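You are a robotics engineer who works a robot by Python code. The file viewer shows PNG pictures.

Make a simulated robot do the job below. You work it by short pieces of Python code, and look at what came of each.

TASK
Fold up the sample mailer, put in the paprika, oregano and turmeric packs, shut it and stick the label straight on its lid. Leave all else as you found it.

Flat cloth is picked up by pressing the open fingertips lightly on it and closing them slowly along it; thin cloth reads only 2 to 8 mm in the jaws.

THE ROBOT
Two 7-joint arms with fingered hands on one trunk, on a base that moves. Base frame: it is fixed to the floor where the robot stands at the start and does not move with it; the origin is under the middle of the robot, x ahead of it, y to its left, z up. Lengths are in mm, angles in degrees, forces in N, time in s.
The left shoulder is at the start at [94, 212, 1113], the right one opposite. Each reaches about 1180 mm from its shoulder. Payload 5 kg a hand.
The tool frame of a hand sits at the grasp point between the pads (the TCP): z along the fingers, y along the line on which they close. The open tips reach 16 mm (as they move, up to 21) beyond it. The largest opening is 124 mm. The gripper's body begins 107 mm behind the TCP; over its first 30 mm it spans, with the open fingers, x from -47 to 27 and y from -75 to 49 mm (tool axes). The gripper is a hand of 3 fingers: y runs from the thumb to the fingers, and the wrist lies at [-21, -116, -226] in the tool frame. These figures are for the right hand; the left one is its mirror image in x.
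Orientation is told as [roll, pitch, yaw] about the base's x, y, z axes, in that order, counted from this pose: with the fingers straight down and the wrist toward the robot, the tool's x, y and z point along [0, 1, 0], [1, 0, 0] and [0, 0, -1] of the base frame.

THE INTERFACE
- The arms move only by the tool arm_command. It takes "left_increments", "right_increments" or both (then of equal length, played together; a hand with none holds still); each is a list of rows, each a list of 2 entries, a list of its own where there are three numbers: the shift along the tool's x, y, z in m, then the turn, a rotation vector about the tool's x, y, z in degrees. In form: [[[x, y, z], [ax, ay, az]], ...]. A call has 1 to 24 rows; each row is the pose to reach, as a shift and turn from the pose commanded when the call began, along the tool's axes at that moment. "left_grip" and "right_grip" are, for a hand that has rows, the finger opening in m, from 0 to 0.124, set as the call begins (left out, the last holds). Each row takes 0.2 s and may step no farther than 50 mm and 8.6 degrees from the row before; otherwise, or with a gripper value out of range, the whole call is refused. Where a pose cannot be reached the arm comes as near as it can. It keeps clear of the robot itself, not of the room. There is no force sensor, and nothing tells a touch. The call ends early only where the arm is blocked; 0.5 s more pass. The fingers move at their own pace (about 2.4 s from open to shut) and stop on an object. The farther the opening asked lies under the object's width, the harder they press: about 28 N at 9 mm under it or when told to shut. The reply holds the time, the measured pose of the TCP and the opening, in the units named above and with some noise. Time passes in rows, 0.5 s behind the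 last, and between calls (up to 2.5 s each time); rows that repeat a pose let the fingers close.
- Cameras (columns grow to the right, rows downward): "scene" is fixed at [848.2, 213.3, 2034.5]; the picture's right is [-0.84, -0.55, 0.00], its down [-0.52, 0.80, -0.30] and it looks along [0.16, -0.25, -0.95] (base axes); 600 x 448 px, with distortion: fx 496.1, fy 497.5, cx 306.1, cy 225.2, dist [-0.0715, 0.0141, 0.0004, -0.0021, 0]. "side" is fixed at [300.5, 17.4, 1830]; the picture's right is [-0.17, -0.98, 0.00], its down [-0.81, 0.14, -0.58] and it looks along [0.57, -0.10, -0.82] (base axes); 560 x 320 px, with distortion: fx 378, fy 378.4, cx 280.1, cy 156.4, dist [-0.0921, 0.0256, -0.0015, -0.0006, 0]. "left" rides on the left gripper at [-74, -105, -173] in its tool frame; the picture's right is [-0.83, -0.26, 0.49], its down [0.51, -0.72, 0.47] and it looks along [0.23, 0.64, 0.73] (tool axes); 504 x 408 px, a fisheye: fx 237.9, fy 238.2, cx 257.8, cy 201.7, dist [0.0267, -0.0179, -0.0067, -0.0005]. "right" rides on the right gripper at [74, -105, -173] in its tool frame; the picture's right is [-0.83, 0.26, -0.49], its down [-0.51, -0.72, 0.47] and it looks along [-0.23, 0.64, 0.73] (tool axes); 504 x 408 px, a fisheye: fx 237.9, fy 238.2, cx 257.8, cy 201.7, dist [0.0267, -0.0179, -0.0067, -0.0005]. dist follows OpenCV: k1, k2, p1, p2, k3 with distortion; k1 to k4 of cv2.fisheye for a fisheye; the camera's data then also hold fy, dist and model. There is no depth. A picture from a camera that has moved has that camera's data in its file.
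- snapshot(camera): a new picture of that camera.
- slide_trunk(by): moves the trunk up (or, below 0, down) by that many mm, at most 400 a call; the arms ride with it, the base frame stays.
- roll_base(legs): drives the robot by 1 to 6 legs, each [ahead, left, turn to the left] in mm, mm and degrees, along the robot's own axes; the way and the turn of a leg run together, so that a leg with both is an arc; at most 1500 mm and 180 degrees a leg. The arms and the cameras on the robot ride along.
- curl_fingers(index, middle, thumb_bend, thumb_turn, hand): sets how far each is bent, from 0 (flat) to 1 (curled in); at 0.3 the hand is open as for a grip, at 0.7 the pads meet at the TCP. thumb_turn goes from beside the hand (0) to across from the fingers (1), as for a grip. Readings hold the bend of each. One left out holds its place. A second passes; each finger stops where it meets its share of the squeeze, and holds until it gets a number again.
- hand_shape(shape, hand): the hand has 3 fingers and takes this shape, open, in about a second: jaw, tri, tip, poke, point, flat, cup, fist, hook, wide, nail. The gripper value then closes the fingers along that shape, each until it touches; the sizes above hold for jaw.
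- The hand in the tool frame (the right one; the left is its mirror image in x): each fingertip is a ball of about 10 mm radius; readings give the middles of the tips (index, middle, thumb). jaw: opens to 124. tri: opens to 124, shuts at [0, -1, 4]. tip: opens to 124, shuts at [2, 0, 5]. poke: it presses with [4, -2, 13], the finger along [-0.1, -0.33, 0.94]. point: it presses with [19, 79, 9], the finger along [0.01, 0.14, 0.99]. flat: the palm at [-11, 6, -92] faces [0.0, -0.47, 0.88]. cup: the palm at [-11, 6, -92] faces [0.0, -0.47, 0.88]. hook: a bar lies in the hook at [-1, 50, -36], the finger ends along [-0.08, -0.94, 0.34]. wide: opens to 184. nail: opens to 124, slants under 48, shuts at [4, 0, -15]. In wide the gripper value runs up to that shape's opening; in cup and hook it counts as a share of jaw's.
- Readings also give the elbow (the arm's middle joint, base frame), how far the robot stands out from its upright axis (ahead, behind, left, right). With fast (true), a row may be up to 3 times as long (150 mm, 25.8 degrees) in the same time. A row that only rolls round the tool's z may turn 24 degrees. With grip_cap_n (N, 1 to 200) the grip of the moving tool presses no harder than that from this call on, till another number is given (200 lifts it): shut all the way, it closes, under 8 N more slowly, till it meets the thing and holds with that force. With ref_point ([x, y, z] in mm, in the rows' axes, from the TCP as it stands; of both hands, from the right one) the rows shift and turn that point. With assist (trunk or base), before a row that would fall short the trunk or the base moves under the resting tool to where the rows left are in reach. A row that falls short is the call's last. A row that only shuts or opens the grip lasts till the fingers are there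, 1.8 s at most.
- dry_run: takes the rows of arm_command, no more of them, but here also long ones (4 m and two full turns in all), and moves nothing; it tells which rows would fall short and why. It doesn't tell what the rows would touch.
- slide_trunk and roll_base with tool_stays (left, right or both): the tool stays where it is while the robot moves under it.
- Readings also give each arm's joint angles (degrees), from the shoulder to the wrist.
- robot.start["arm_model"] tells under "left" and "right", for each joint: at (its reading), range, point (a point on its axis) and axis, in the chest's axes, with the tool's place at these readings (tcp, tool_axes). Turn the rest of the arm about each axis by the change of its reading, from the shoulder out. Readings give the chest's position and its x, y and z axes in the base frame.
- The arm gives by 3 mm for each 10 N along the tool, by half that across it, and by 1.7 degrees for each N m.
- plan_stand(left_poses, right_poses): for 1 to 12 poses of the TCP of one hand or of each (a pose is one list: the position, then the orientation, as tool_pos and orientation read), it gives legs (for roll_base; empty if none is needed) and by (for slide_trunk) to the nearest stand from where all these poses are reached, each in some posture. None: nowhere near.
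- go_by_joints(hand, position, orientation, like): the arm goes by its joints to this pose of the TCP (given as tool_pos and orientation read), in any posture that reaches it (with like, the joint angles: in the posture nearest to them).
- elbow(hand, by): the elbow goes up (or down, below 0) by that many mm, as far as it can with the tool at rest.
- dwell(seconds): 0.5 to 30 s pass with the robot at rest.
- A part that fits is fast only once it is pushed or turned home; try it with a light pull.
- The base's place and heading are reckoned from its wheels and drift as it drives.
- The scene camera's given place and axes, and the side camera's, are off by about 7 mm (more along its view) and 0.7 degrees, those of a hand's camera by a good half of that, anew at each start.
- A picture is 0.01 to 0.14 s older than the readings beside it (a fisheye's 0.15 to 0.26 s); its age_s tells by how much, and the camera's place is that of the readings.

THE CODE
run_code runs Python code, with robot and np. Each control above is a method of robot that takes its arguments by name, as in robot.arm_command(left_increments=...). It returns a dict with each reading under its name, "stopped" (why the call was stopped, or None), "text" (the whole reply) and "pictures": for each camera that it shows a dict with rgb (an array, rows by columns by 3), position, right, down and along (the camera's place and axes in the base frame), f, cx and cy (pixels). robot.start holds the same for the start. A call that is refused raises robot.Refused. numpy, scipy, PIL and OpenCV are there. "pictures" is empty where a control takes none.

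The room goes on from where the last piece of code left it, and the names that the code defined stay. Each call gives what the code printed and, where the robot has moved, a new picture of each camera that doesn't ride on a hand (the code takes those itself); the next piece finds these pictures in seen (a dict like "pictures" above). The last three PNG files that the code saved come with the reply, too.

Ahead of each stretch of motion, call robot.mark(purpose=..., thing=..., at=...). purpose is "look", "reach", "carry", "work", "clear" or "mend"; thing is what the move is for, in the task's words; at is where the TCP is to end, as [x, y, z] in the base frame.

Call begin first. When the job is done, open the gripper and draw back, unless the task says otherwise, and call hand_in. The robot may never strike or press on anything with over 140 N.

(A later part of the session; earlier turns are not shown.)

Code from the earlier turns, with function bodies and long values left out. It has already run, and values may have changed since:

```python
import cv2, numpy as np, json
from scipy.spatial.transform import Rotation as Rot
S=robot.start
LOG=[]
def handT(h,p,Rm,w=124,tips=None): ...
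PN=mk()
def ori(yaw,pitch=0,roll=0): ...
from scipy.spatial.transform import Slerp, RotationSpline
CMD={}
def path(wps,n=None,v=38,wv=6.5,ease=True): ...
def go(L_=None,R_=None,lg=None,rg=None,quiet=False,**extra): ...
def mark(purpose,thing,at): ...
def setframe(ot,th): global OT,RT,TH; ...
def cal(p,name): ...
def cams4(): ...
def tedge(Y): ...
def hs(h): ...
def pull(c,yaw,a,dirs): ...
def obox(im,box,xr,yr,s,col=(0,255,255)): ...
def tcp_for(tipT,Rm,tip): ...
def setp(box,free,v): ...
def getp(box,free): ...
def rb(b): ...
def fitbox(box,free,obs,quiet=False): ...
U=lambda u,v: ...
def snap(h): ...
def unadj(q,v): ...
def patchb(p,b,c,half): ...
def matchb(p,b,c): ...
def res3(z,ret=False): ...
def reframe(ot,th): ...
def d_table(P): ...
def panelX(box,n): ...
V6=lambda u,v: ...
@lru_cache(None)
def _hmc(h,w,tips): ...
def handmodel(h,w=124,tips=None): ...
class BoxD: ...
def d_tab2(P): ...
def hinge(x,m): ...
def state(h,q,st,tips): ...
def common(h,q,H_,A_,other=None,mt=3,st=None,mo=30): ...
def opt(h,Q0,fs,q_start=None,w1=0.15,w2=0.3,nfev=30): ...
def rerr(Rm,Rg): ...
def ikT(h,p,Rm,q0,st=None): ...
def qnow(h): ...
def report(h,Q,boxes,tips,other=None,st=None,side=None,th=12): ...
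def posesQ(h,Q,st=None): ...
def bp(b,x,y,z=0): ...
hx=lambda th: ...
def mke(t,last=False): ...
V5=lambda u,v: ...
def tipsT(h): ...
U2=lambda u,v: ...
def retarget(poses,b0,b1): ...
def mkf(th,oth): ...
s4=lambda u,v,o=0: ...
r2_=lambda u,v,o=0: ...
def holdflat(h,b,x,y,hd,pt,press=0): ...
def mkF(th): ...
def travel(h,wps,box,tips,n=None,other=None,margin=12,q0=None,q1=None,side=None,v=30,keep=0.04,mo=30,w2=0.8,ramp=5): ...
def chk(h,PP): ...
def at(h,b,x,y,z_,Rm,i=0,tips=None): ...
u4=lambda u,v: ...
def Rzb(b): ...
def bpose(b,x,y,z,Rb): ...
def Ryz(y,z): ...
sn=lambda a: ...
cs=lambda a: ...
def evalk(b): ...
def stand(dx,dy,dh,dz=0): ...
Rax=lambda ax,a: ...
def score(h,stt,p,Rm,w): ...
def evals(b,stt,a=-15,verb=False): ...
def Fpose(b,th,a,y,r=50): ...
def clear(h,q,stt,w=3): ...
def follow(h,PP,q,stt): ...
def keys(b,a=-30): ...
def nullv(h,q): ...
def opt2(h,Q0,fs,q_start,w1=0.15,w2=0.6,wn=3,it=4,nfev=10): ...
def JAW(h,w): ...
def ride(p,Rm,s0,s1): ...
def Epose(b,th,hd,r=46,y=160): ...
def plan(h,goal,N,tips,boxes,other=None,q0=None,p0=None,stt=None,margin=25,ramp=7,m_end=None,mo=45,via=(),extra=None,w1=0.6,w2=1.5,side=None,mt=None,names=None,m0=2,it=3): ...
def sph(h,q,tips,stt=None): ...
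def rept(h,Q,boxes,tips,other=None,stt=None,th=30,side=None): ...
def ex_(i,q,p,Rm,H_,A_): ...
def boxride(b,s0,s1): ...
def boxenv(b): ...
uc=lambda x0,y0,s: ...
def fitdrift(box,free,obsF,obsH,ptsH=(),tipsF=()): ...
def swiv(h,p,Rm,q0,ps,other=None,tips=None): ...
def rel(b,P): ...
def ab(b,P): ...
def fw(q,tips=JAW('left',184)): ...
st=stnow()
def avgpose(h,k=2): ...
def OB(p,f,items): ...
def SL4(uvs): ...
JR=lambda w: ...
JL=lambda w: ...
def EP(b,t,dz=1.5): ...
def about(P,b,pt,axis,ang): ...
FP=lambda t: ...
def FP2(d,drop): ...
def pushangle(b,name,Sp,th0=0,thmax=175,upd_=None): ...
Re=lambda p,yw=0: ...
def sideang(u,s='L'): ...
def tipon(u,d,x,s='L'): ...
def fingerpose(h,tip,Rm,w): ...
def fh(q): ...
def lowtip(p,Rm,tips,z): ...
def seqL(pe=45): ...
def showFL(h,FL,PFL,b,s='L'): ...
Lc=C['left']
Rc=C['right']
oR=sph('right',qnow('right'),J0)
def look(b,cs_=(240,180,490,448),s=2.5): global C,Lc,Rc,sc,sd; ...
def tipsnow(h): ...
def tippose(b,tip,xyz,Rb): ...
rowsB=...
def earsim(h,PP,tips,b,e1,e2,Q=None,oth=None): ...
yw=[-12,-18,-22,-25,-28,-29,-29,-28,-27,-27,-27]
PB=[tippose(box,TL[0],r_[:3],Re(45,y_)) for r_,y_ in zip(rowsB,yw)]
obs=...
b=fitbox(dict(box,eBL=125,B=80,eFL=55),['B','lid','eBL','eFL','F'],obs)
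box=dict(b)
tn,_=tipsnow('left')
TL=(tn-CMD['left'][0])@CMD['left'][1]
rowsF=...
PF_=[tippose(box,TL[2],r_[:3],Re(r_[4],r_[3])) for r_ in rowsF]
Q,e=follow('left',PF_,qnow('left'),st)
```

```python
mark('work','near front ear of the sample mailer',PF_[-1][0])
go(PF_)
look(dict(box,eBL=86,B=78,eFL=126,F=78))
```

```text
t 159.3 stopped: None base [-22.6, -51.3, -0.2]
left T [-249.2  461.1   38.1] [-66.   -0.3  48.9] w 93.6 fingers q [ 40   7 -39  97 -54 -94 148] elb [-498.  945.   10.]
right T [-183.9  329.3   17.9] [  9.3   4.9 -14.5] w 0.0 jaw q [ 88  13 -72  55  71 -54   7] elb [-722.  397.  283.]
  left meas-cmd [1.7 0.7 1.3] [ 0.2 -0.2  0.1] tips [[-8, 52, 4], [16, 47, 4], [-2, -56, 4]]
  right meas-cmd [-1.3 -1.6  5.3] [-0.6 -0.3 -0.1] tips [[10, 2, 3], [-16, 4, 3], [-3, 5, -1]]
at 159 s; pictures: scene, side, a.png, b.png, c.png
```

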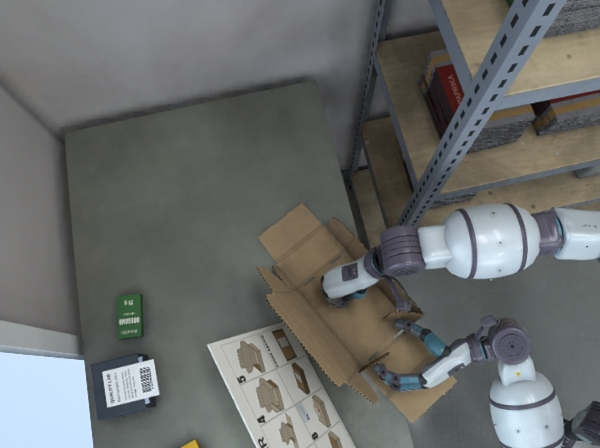

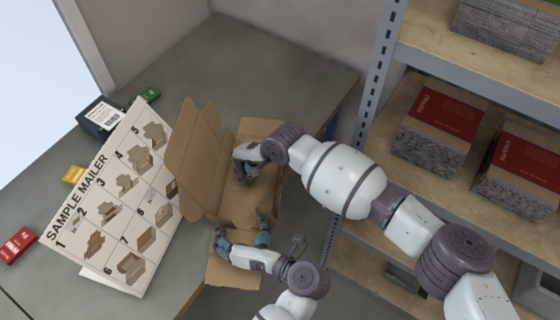

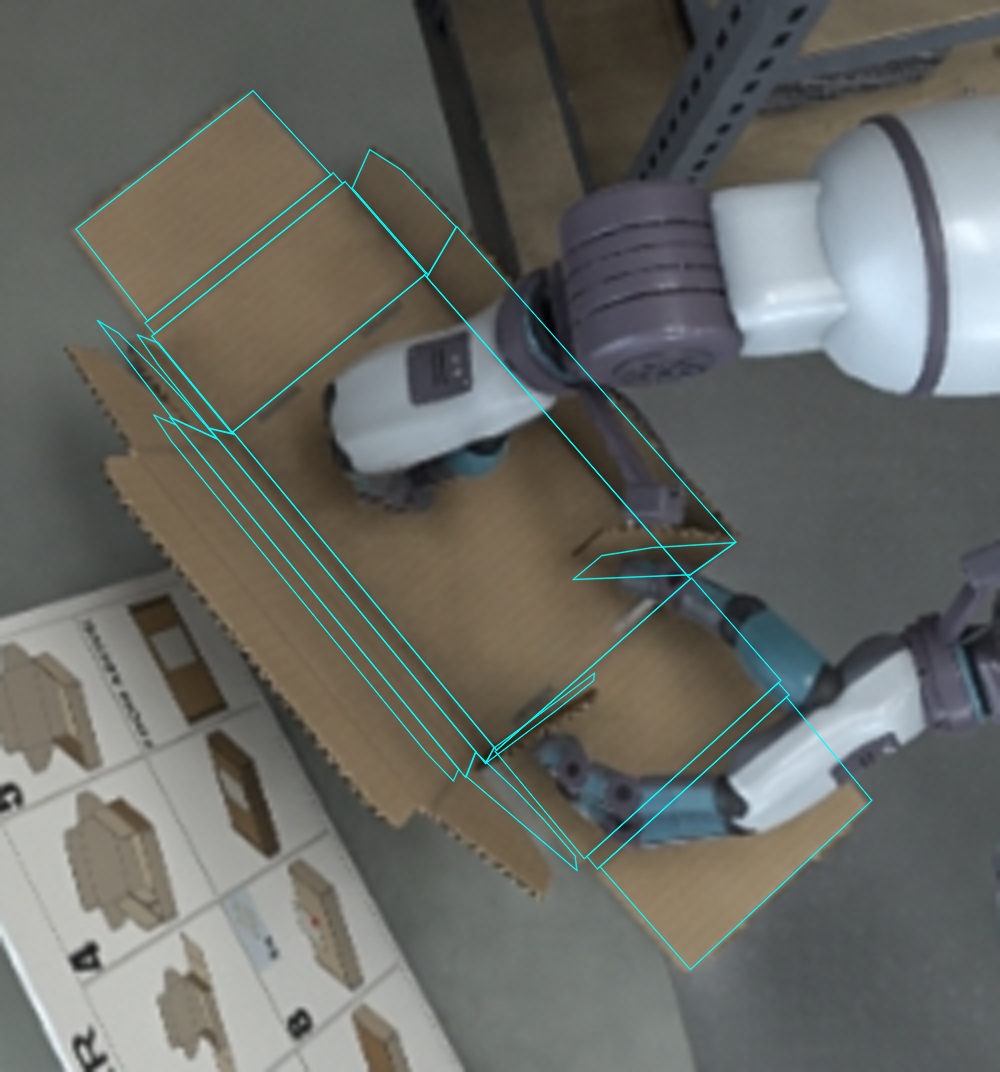

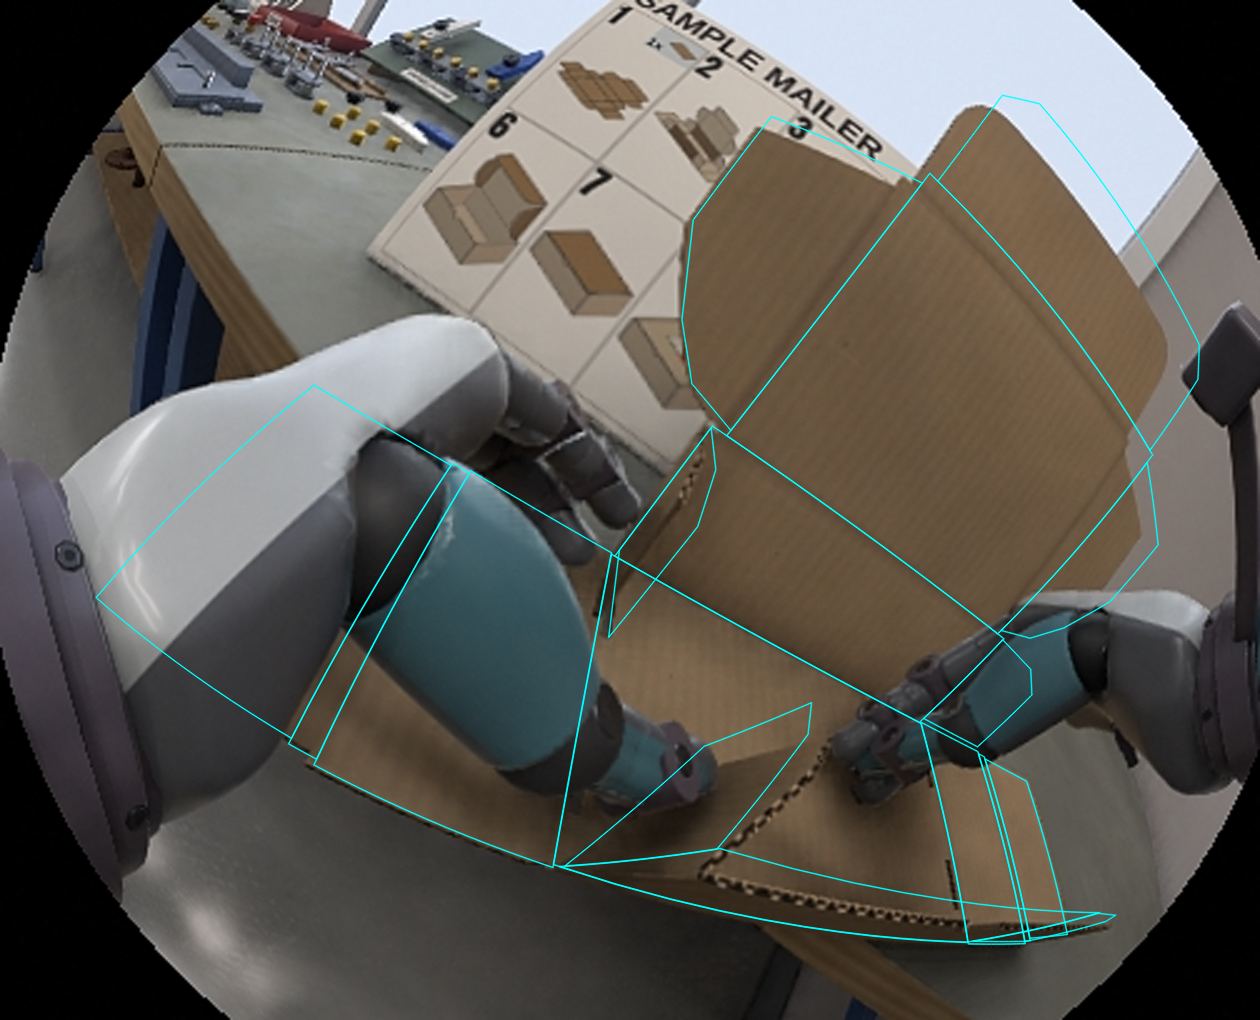

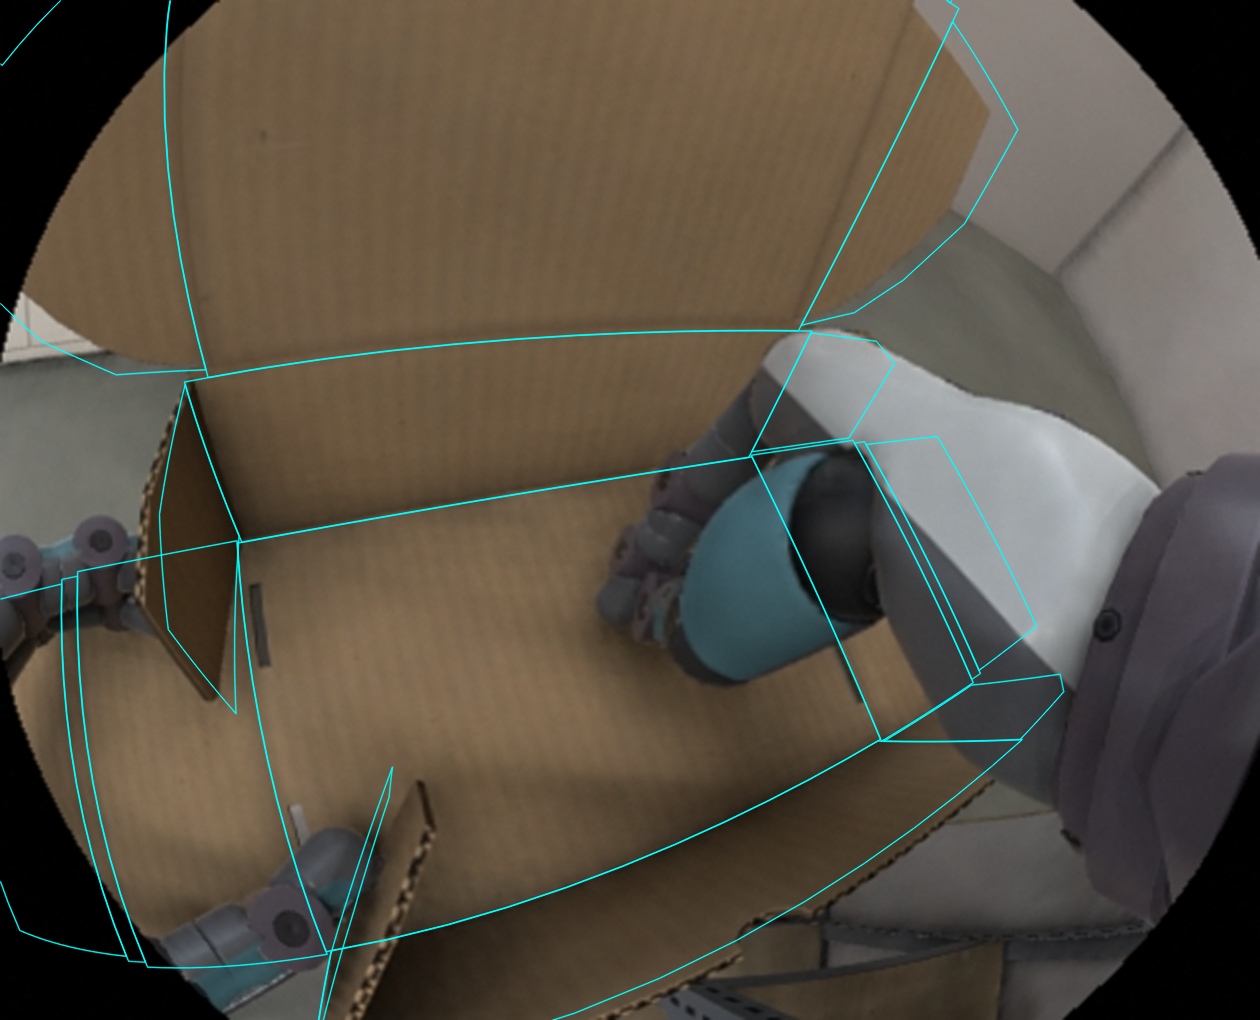

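```python
obs=OB(Rc,U,[('eBL',(80,190),(213,697)),('eBL',(135,190),(138,600)),('B',(154,118),(186,378)),('dR',(272,-178),(990,112)),('eFL',(-80,190),(420,780)),('eFL',(-135,190),(433,828))])+OB(Lc,U,[('eFL',(-135,190),(828,745)),('F',(-154,118),(704,875)),('lid',(302,110),(908,178)),('dL',(272,178),(757,127))])
b=fitbox(dict(box,eBL=80,B=75,eFL=135,F=80),['B','lid','eBL','eFL','F'],obs); box=dict(b)
for x in LOG:
    if 70<x['clock']<104 or x['clock']>148: print(x['clock'],x['left_shape'],x['left_bend'],np.round(x['left_fingertips']).astype(int).tolist(),'|',x['right_shape'],np.round(x['right_fingertips']).astype(int).tolist())
```

```text
{'c': (-201.7, 347.8), 'yaw': 24.9, 'B': 73.3, 'lid': 2.3, 'F': 73.8, 'dL': 8.5, 'eBL': 81.1, 'eFL': 133.6, 'z': 1.5} res [[-0.5, 3.2], [0.4, 0.0], [0.2, -3.6], [-1.1, 0.4], [-0.2, 0.8], [-0.2, 2.7], [2.5, -3.4], [4.1, -0.6], [0.0, -0.8], [1.7, -1.8]]
71.6 flat [0.0, 0.0, 0.71, 0.0] [[-17, 118, -30], [15, 130, -24], [-51, 69, -58]] | jaw [[12, 9, 6], [-15, 8, 4], [2, -9, 5]]
74.5 flat [0.0, 0.0, 0.71, 0.0] [[-16, 119, -30], [15, 128, -20], [-51, 69, -58]] | jaw [[9, 26, 5], [-16, 25, 4], [-1, -26, 3]]
75.4 flat [0.0, 0.0, 0.71, 0.0] [[-16, 119, -30], [15, 136, -35], [-51, 69, -58]] | flat [[16, 115, -27], [-15, 126, -19], [59, 65, -57]]
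80.8 flat [0.0, 0.0, 0.32, 0.0] [[-16, 119, -30], [16, 132, -25], [-55, 68, -59]] | flat [[16, 120, -33], [-15, 132, -25], [51, 69, -57]]
84.1 flat [0.0, 0.0, 0.33, 0.0] [[-17, 119, -30], [16, 132, -25], [-52, 70, -57]] | flat [[16, 119, -31], [-15, 130, -24], [51, 69, -57]]
86.9 flat [0.0, 0.0, 0.7, 0.0] [[-17, 119, -30], [16, 132, -25], [-52, 69, -58]] | flat [[16, 118, -30], [-15, 131, -23], [51, 69, -57]]
88.6 flat [0.0, 0.0, 0.7, 0.0] [[-17, 120, -31], [16, 132, -25], [-52, 69, -58]] | flat [[16, 118, -30], [-15, 131, -25], [51, 69, -57]]
91.2 flat [0.0, 0.0, 0.32, 0.0] [[-16, 118, -30], [16, 132, -25], [-52, 70, -58]] | flat [[16, 119, -31], [-15, 131, -25], [51, 69, -57]]
94.6 flat [0.01, 0.0, 0.32, 0.0] [[-16, 118, -30], [16, 132, -25], [-51, 70, -58]] | flat [[15, 119, -31], [-16, 131, -24], [51, 69, -57]]
96.6 flat [0.0, 0.0, 0.32, 0.0] [[-17, 118, -30], [16, 132, -25], [-55, 67, -58]] | flat [[17, 119, -30], [-15, 131, -23], [51, 69, -57]]
102.7 flat [0.0, 0.0, 0.7, 0.0] [[-16, 120, -31], [16, 132, -25], [-51, 68, -59]] | flat [[17, 119, -30], [-15, 131, -24], [51, 69, -57]]
149.8 wide [0.36, 0.39, 0.36, 0.99] [[-8, 64, 3], [16, 58, 6], [0, -58, 3]] | jaw [[10, 2, 3], [-16, 4, 3], [-3, 5, -1]]
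152.0 fingers [0.53, 0.48, 0.52, 1.0] [[-9, 35, 5], [16, 44, 6], [-1, -31, 4]] | jaw [[10, 2, 3], [-16, 4, 3], [-3, 5, -1]]
153.4 fingers [0.51, 0.46, 0.46, 1.0] [[-10, 39, 6], [16, 47, 4], [1, -48, 4]] | jaw [[10, 2, 3], [-16, 4, 3], [-3, 5, -1]]
156.6 fingers [0.43, 0.46, 0.46, 1.0] [[-9, 52, 3], [16, 47, 4], [1, -48, 4]] | jaw [[10, 2, 3], [-16, 4, 3], [-3, 5, -1]]
159.3 fingers [0.43, 0.46, 0.41, 0.99] [[-8, 52, 4], [16, 47, 4], [-2, -56, 4]] | jaw [[10, 2, 3], [-16, 4, 3], [-3, 5, -1]]
at 159 s; pictures: none, as the robot has not moved
```

```python
bE=dict(box,B=74,lid=1,F=82,eBL=81,eFL=92)
FL=[((0,260,-34),30,184,0),((0,259,-10),30,184,4),((0,258,18),30,184,10)]
for u,d,p,w in((19,58,30,184),(28,58,30,184),(37,58,30,184)): FL.append((tipon(u,d,0),p,w,u))
nA=len(FL)
for i,u in enumerate((42,47,52,57,62,67,72,77,82,86,89,91)): FL.append((tipon(u,57-i*0.35,0),30+i*0.5,max(170-10.4*i,62),u))
nB=len(FL)
for u,d,p in((98,53,35),(109,52,33),(121,52,31),(133,52,28),(144,52,25),(153,52,23),(159,52,21)): FL.append((tipon(u,d,0),p,62,u))
nC=len(FL)
PFL=[fingerpose('left',t,ori(-90,p),w) for t,p,w,u in FL]
oR=sph('right',qnow('right'),np.array(S['right_fingertips']))
tn,_=tipsnow('left'); TL=(tn-CMD['left'][0])@CMD['left'][1]
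Px=[tippose(box,TL[2],r_[:3],Re(r_[4],r_[3])) for r_ in[(-42,110,36,23,25),(-38,130,42,19,26),(-38,158,52,13,27),(-40,188,62,7,28)]]
Qx,e=follow('left',Px,qnow('left'),st); print(chk('left',Px)); rept('left',Qx,bE,TL,oR)
f00=ab(box,(PFL[0][0]+[0,45,-4],PFL[0][1])); N=17
tps=[JL(min(184,92+10.4*i)) for i in range(N)]
via=[bpose(box,-5,310,50,Slerp([0,1],Rot.from_matrix([Re(28,7),PFL[0][1]]))(0.55).as_matrix())]
Qt,Pt=plan('left',f00,N,tps,bE,oR,q0=Qx[-1],p0=Px[-1],via=via,margin=28,m0=25,m_end=15,ramp=6)
rept('left',Qt,bE,tps,oR)
Pfl=[ab(box,x) for x in PFL]; Qf,e=follow('left',path([f00,Pfl[0]],n=2)+Pfl,Qt[-1],st); print(e)
rept('left',Qf[2::2],[dict(bE,**sideang(f[3])) for f in FL[::2]],[JL(f[2]) for f in FL[::2]],oR,th=12)
```

```text
(26, np.float64(6.1))
0 [8, 136, 39] [38, 8, -39, 100, -53, -94, 146] table:12 oth:58 | base:24#26 F:19#25 eFL:-5#25 eBL:16#13 SL:10#19 TL:22#17 IL:25#16
1 [14, 152, 45] [36, 11, -38, 106, -50, -92, 143] table:18 oth:79 | eFL:3#26 eBL:29#13 SL:16#19 TL:23#18 IL:27#17
2 [16, 175, 55] [34, 15, -38, 112, -45, -90, 139] table:28 | SL:26#19 TL:27#19
3 [15, 199, 65] [31, 20, -37, 119, -40, -87, 136] table:38 | 
cost 82 ikerr 0.0 step 45 6.3
0 [9, 203, 69] [31, 23, -39, 120, -41, -85, 133]  | 
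1 [2, 208, 71] [31, 25, -41, 121, -41, -82, 131]  | 
2 [-6, 214, 72] [31, 28, -43, 123, -42, -80, 129]  | 
3 [-14, 222, 71] [31, 31, -45, 124, -42, -77, 126]  | 
4 [-23, 231, 69] [31, 34, -47, 125, -42, -75, 124]  | 
5 [-32, 242, 66] [31, 37, -49, 126, -43, -72, 122]  | 
6 [-41, 254, 62] [31, 39, -50, 128, -43, -70, 119]  | 
7 [-49, 267, 56] [31, 42, -52, 129, -44, -67, 117]  | 
8 [-56, 282, 49] [31, 45, -54, 130, -44, -65, 114]  | 
9 [-63, 297, 40] [31, 47, -56, 131, -44, -62, 112]  | 
10 [-68, 313, 30] [31, 50, -58, 132, -45, -60, 109]  | 
11 [-71, 330, 18] [31, 52, -60, 132, -45, -57, 107]  | 
12 [-72, 346, 4] [31, 55, -61, 132, -45, -54, 105]  | 
13 [-69, 361, -15] [31, 57, -63, 132, -45, -52, 102]  | 
14 [-58, 375, -41] [31, 59, -64, 131, -44, -49, 100]  | IL:26#19
15 [-34, 386, -78] [31, 61, -66, 128, -43, -47, 97]  | IL:21#13
16 [0, 383, -105] [33, 62, -67, 124, -42, -44, 95]  | 
0.29542524907232987
0 [0, 338, -101] [37, 59, -67, 121, -36, -43, 91] table:44 | IL:-1#16
1 [0, 336, -49] [41, 62, -67, 127, -29, -46, 87]  | IL:-7#17
2 [0, 315, 18] [47, 64, -66, 132, -18, -49, 80]  | IL:-1#19
3 [0, 277, 56] [54, 62, -65, 131, -9, -50, 75]  | IL:-1#19
4 [0, 250, 79] [57, 60, -65, 130, -6, -51, 73]  | IL:-0#19
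5 [0, 222, 99] [60, 58, -64, 128, -3, -51, 71]  | IL:-0#19
6 [0, 191, 109] [63, 55, -64, 125, -2, -50, 70] oth:56 | IL:-0#19
7 [0, 158, 113] [65, 53, -64, 121, -1, -49, 69] oth:30 | IL:-0#19
8 [0, 133, 116] [66, 50, -64, 118, -1, -48, 68] oth:16 | IL:-0#19
9 [0, 120, 112] [66, 49, -64, 116, -1, -47, 68] oth:14 | IL:-0#19
10 [0, 106, 98] [69, 48, -66, 113, 5, -47, 65] oth:14 | SL:10#26 TL:11#26 IL:-0#13
11 [0, 98, 80] [73, 46, -69, 110, 13, -49, 61] oth:14 | eFL:12#26 eBL:8#26 SL:5#26 IL:-0#13
12 [0, 98, 68] [74, 46, -70, 108, 18, -51, 58] table:42 oth:17 | eFL:12#26 eBL:6#26 SL:6#26 IL:-0#13
at 159 s; pictures: scene, side
```

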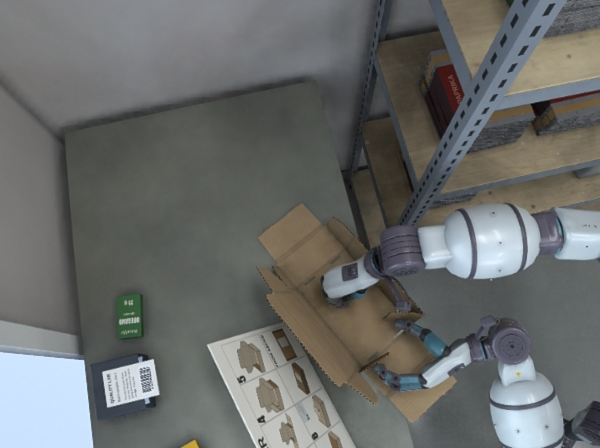

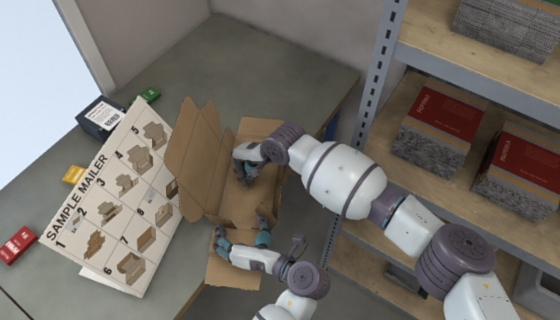

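```python
def pair(A,B_,b=None):
    D=np.linalg.norm(A[:,None,:3]-B_[None,:,:3],axis=2)-A[:,3,None]-B_[None,:,3]; i,j=np.unravel_index(D.argmin(),D.shape); b=b or box
    f=lambda p:((p[:3]-[*b['c'],0])@Rzb(b)).round().astype(int).tolist(); return round(D.min()),int(i),f(A[i]),int(j),f(B_[j])
for k in(15,17,19,21,24): print(FL[k][3],pair(sph('left',Qf[2+k],JL(FL[k][2])),oR))
def mkFL(x1=15,pB=44,hdg=-90):
    FL=[((0,260,-34),30,184,0),((0,259,-10),30,184,4),((0,258,18),30,184,10)]
    for u,d,p,w in((19,58,30,184),(28,58,30,184),(37,58,30,184)): FL.append((tipon(u,d,0),p,w,u))
    for i,u in enumerate((42,47,52,57,62,67,72,77,82,86,89,91)): FL.append((tipon(u,57-i*0.35,x1*(i+1)/12),30+(pB-30)*(i+1)/12,max(170-10.4*i,62),u))
    for k,(u,d) in enumerate(((98,53),(109,52),(121,52),(133,52),(144,52),(153,52),(159,52))): FL.append((tipon(u,d,x1),pB+(23-pB)*(k+1)/7,62,u))
    return FL,[fingerpose('left',t,ori(hdg,p),w) for t,p,w,u in FL]
for x1,pB in((0,44),(12,44),(20,40)):
    FL,PFL=mkFL(x1,pB); print(x1,pB,[pair(handT('left',*ab(box,P_),tips=JL(f[2])),oR)[0] for f,P_ in zip(FL[14:],PFL[14:])])
FL,PFL=mkFL(12,44); showFL('left',FL[12:],PFL[12:],bE)
```

```text
86 (22, 10, [-11, 113, 185], 6, [-33, 72, 219])
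91 (14, 10, [-11, 99, 183], 6, [-33, 72, 219])
109 (14, 9, [-12, 96, 181], 6, [-33, 72, 219])
133 (15, 5, [4, 116, 192], 6, [-33, 72, 219])
159 (17, 5, [4, 101, 172], 6, [-33, 72, 219])
0 44 [36, 27, 21, 19, 17, 18, 18, 20, 19, 20, 20]
12 44 [39, 31, 27, 25, 23, 23, 24, 26, 27, 27, 27]
20 40 [39, 32, 29, 28, 26, 26, 26, 29, 31, 32, 32]
72 [  7. 135. 139.] [  7. 188. 104.] 107.6 thumb [236.  62.] IL:-0#19 
77 [  8. 123. 139.] [  8. 171. 106.] 97.2 thumb [215.  67.] IL:-0#19 
82 [  9. 111. 139.] [  9. 155. 108.] 86.8 thumb [193.  71.] IL:-0#19 
86 [ 10. 102. 138.] [ 10. 141. 109.] 76.39999999999999 thumb [175.  75.] IL:-0#19 
89 [ 11.  95. 136.] [ 11. 129. 111.] 66.0 thumb [159.  79.] IL:-0#19 
91 [ 12.  90. 135.] [ 12. 123. 110.] 62 thumb [151.  79.] IL:-0#19 eBL:14#26 
98 [ 12.  84. 131.] [ 12. 118. 108.] 62 thumb [147.  79.] IL:-0#19 TL:18#26 SL:18#26 eBL:11#26 
109 [ 12.  76. 123.] [ 12. 111. 102.] 62 thumb [142.  74.] IL:-0#13 TL:13#26 SL:13#26 eBL:6#26 
121 [ 12.  68. 114.] [ 12. 105.  95.] 62 thumb [137.  69.] IL:-0#13 TL:10#26 SL:7#26 eBL:1#26 
133 [ 12.  63. 104.] [ 12. 100.  86.] 62 thumb [133.  62.] IL:-0#13 TL:12#26 SL:4#26 eFL:19#26 eBL:-3#26 
144 [12. 59. 93.] [12. 97. 78.] 62 thumb [132.  55.] IL:-0#13 TL:14#25 SL:2#26 eFL:17#26 eBL:-5#26 table:45
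153 [12. 58. 84.] [12. 97. 71.] 62 thumb [133.  50.] IL:-0#13 TL:16#25 SL:3#26 eFL:17#26 eBL:-6#26 table:40
159 [12. 58. 78.] [12. 98. 67.] 62 thumb [135.  48.] IL:-0#13 TL:17#25 SL:5#26 eFL:18#26 eBL:-5#26 table:38
at 159 s; pictures: none, as the robot has not moved
```

```python
FL,PFL=mkFL(18,42)
mark('reach','near side flap of the sample mailer',ab(box,PFL[0])[0])
go(Px,quiet=True)
Pt2=Pt[1::1]
try: go(Pt,lg=184)
except robot.Refused as ex: print('refused',ex)
print(Qt[-1].round())
look(bE)
```

```text
t 166.1 stopped: None base [-22.6, -51.3, -0.2]
left T [-361.8  696.4 -106.5] [  0.2 -30.1 -65.4] w 183.9 wide q [ 32  62 -66 124 -42 -44  95] elb [-297. 1283.  211.]
right T [-183.8  329.5   18. ] [  9.4   4.9 -14.5] w 0.0 jaw q [ 88  13 -72  56  71 -54   7] elb [-722.  397.  283.]
  left meas-cmd [ 1.   0.7 -1.3] [-0.  -0.2 -0.1] tips [[-9, 101, -19], [16, 102, -18], [0, -103, -20]]
  right meas-cmd [-1.2 -1.4  5.4] [-0.5 -0.3 -0.2] tips [[10, 2, 3], [-16, 4, 3], [-3, 5, -1]]
[ 33.  62. -67. 124. -42. -44.  95.]
at 166 s; pictures: scene, side, a.png, b.png, c.png
```

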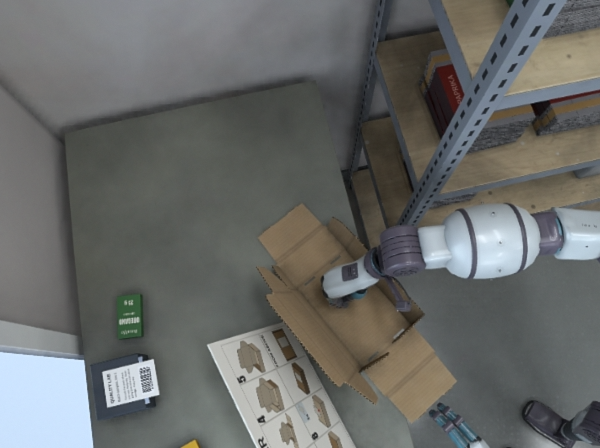

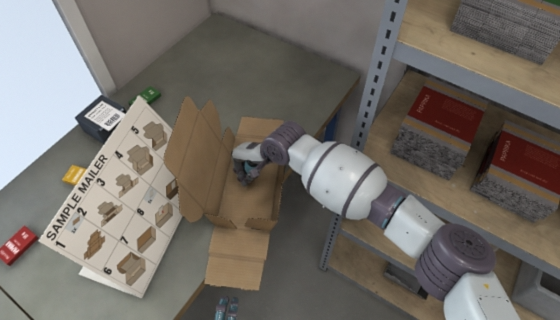

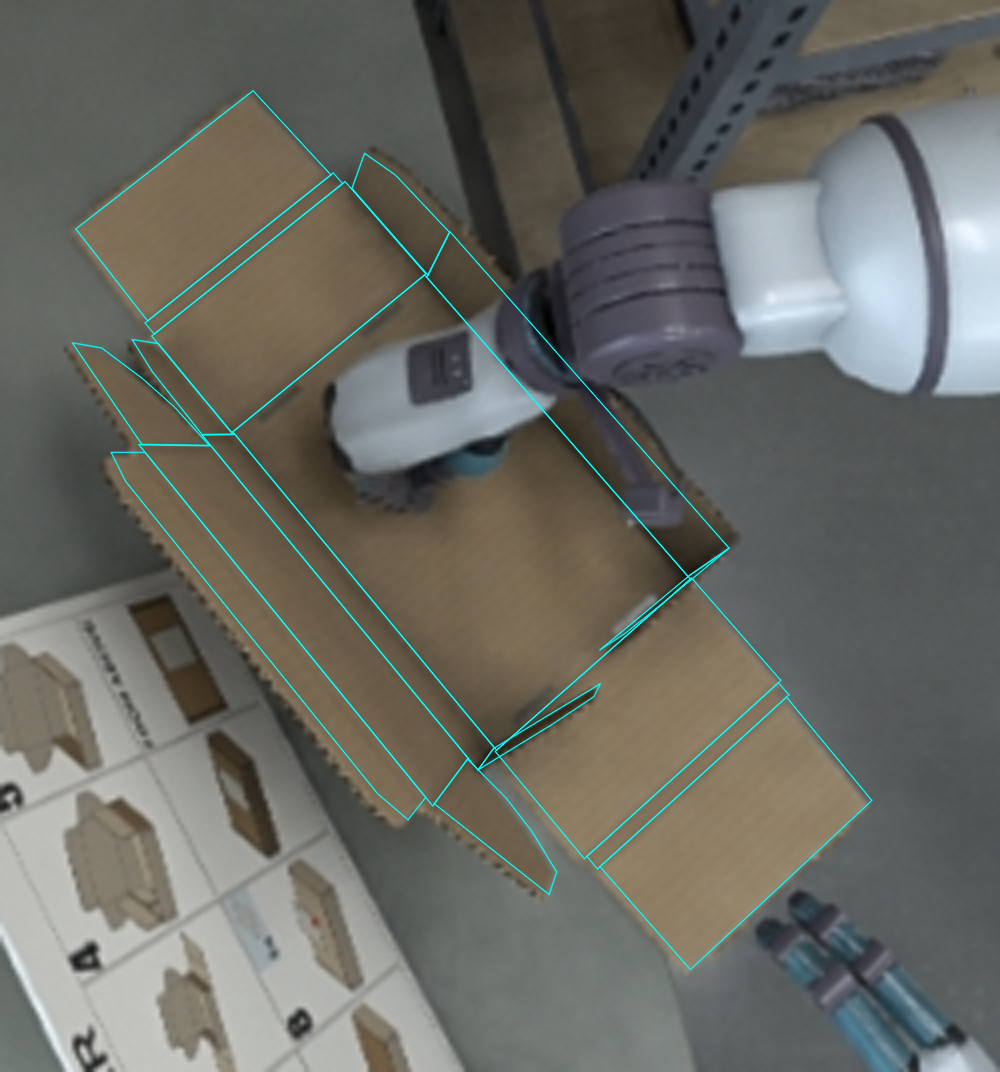

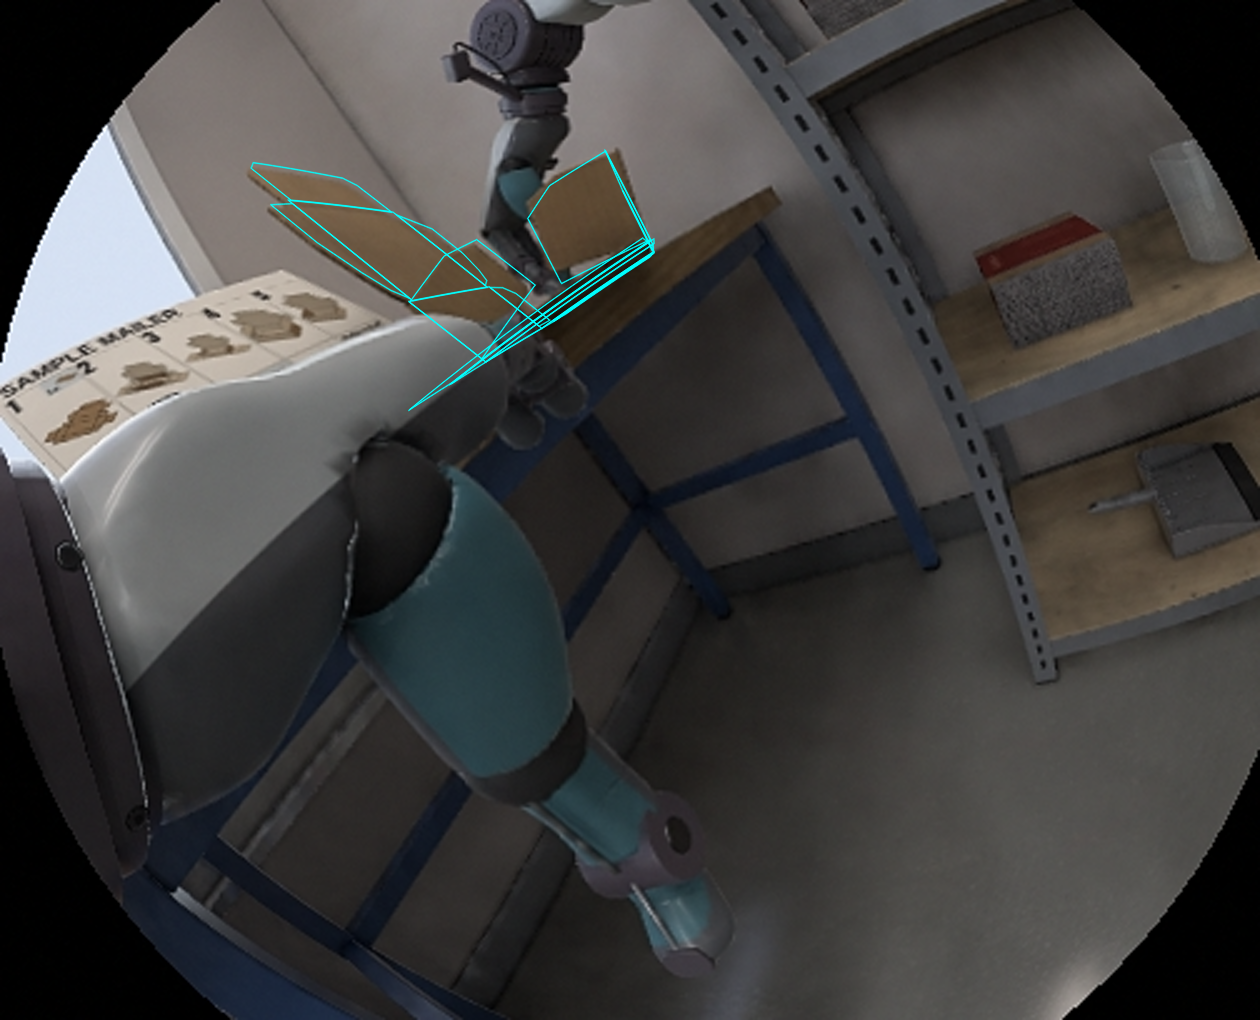

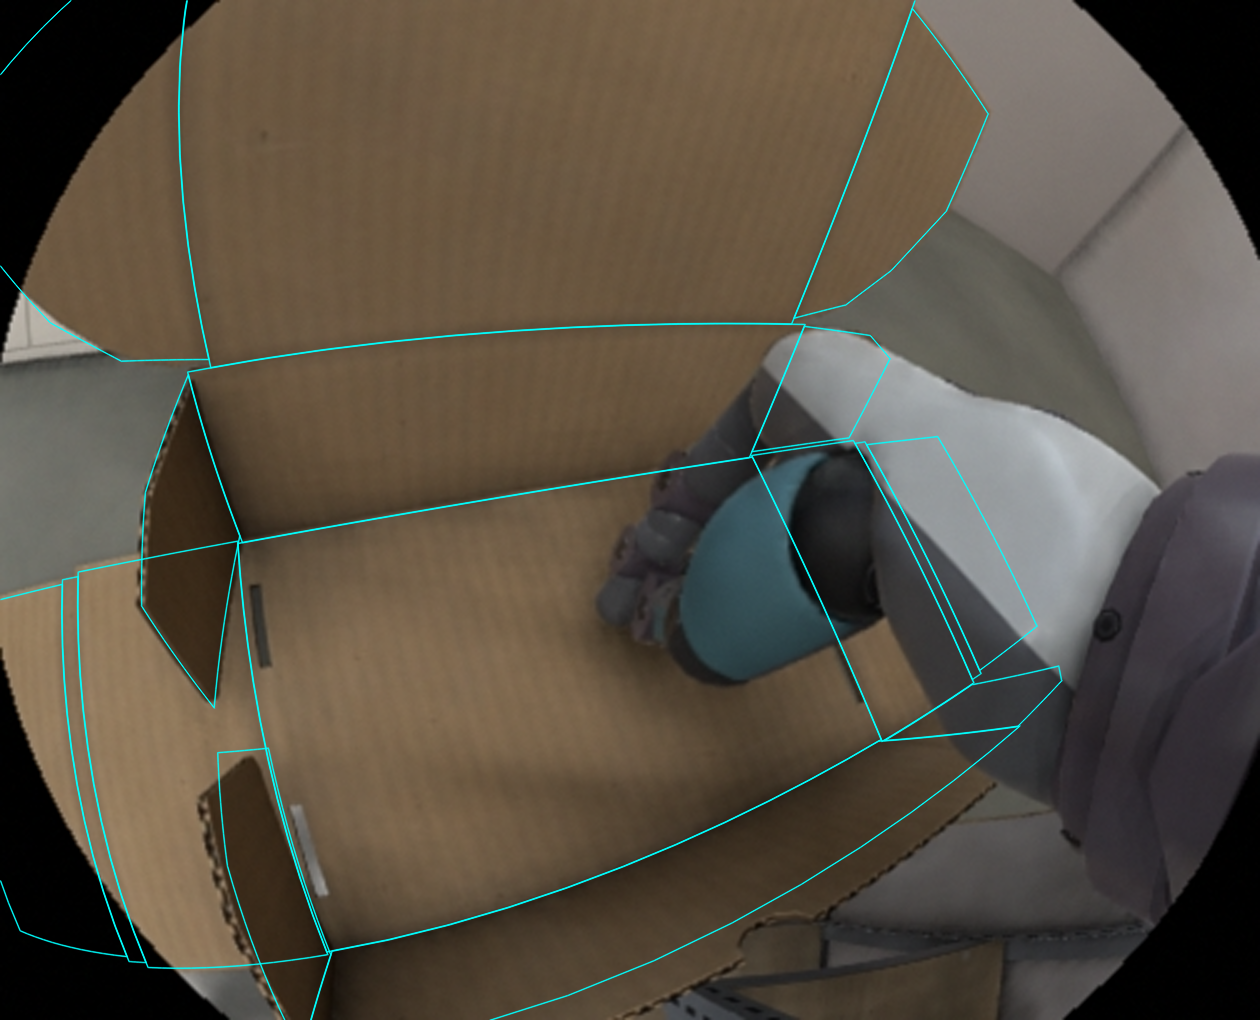

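```python
import inspect
print(bE)
box=dict(bE); box.update(B=74,F=77,eFL=87,eBL=81)
FL,PFL=mkFL(18,42)
for i,(f,P) in enumerate(zip(FL,PFL)): print(i,np.round(f[0]),round(f[1]),round(f[2]),f[3],P[0].round())
print(PN)
look(box)
```

```text
{'c': (-201.741075022296, 347.79860928318294), 'yaw': 24.853556953758304, 'B': 74, 'lid': 1, 'F': 82, 'dL': 8.471008318278379, 'eBL': 81, 'eFL': 92, 'z': 1.5}
0 [  0 260 -34] 30 184 0 [  -0.  338. -101.]
1 [  0 259 -10] 30 184 4 [ -0. 337. -77.]
2 [  0 258  18] 30 184 10 [ -0. 336. -49.]
3 [  0. 253.  57.] 30 184 19 [ -0. 332. -10.]
4 [  0. 237.  85.] 30 184 28 [ -0. 315.  18.]
5 [  0. 214. 107.] 30 184 37 [ -0. 293.  40.]
6 [  2. 202. 115.] 31 170 42 [  1. 276.  55.]
7 [  3. 192. 122.] 32 160 47 [  3. 262.  66.]
8 [  4. 181. 127.] 33 149 52 [  4. 249.  77.]
9 [  6. 170. 132.] 34 139 57 [  6. 235.  87.]
10 [  8. 158. 135.] 35 128 62 [  7. 220.  95.]
11 [  9. 147. 138.] 36 118 67 [  9. 205. 101.]
12 [ 10. 135. 139.] 37 108 72 [ 10. 188. 105.]
13 [ 12. 123. 139.] 38 97 77 [ 12. 172. 108.]
14 [ 14. 111. 139.] 39 87 82 [ 13. 155. 109.]
15 [ 15. 102. 138.] 40 76 86 [ 15. 141. 111.]
16 [ 16.  95. 136.] 41 66 89 [ 16. 130. 112.]
17 [ 18.  90. 135.] 42 62 91 [ 18. 124. 111.]
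18 [ 18.  84. 131.] 39 62 98 [ 18. 119. 109.]
19 [ 18.  76. 123.] 37 62 109 [ 18. 112. 103.]
20 [ 18.  68. 114.] 34 62 121 [ 18. 105.  96.]
21 [ 18.  63. 104.] 31 62 133 [ 18. 100.  87.]
22 [18. 59. 93.] 28 62 144 [18. 98. 78.]
23 [18. 58. 84.] 26 62 153 [18. 97. 71.]
24 [18. 58. 78.] 23 62 159 [18. 98. 67.]
{'base': (None, None, None, [(-76, -120), (76, -120), (76, 120), (-76, 120)]), 'F': ('base', (-76, 0), (-1, 0), [(-76, -118), (-76, 118), (-154, 118), (-154, -118)]), 'B': ('base', (76, 0), (1, 0), [(76, -118), (76, 118), (154, 118), (154, -118)]), 'lid': ('B', (154, 0), (1, 0), [(154, -110), (154, 110), (302, 110), (302, -110)]), 'tuck': ('lid', (302, 0), (1, 0), [(302, -105), (302, 105), (360, 105), (374, 88), (374, -88), (360, -105)]), 'eFL': ('F', (0, 118), (0, 1), [(-80, 118), (-80, 190), (-135, 190), (-149, 165), (-153, 118)]), 'eBL': ('B', (0, 118), (0, 1), [(80, 118), (80, 190), (135, 190), (149, 165), (153, 118)]), 'SL': ('base', (0, 120), (0, 1), [(-77, 120), (77, 120), (77, 197), (-77, 197)]), 'TL': ('SL', (0, 197), (0, 1), [(-75, 197), (75, 197), (75, 206), (-75, 206)]), 'IL': ('TL', (0, 206), (0, 1), [(-73, 206), (73, 206), (71, 280), (-71, 280)]), 'dL': ('lid', (0, 110), (0, 1), [(157, 110), (165, 138), (185, 158), (220, 178), (272, 178), (296, 110)]), 'eFR': ('F', (0, -118), (0, -1), [(-80, -118), (-80, -190), (-135, -190), (-149, -165), (-153, -118)]), 'eBR': ('B', (0, -118), (0, -1), [(80, -118), (80, -190), (135, -190), (149, -165), (153, -118)]), 'SR': ('base', (0, -120), (0, -1), [(-77, -120), (77, -120), (77, -197), (-77, -197)]), 'TR': ('SR', (0, -197), (0, -1), [(-75, -197), (75, -197), (75, -206), (-75, -206)]), 'IR': ('TR', (0, -206), (0, -1), [(-73, -206), (73, -206), (71, -280), (-71, -280)]), 'dR': ('lid', (0, -110), (0, -1), [(157, -110),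 (165, -138), (185, -158), (220, -178), (272, -178), (296, -110)])}
at 166 s; pictures: a.png, b.png, c.png
```

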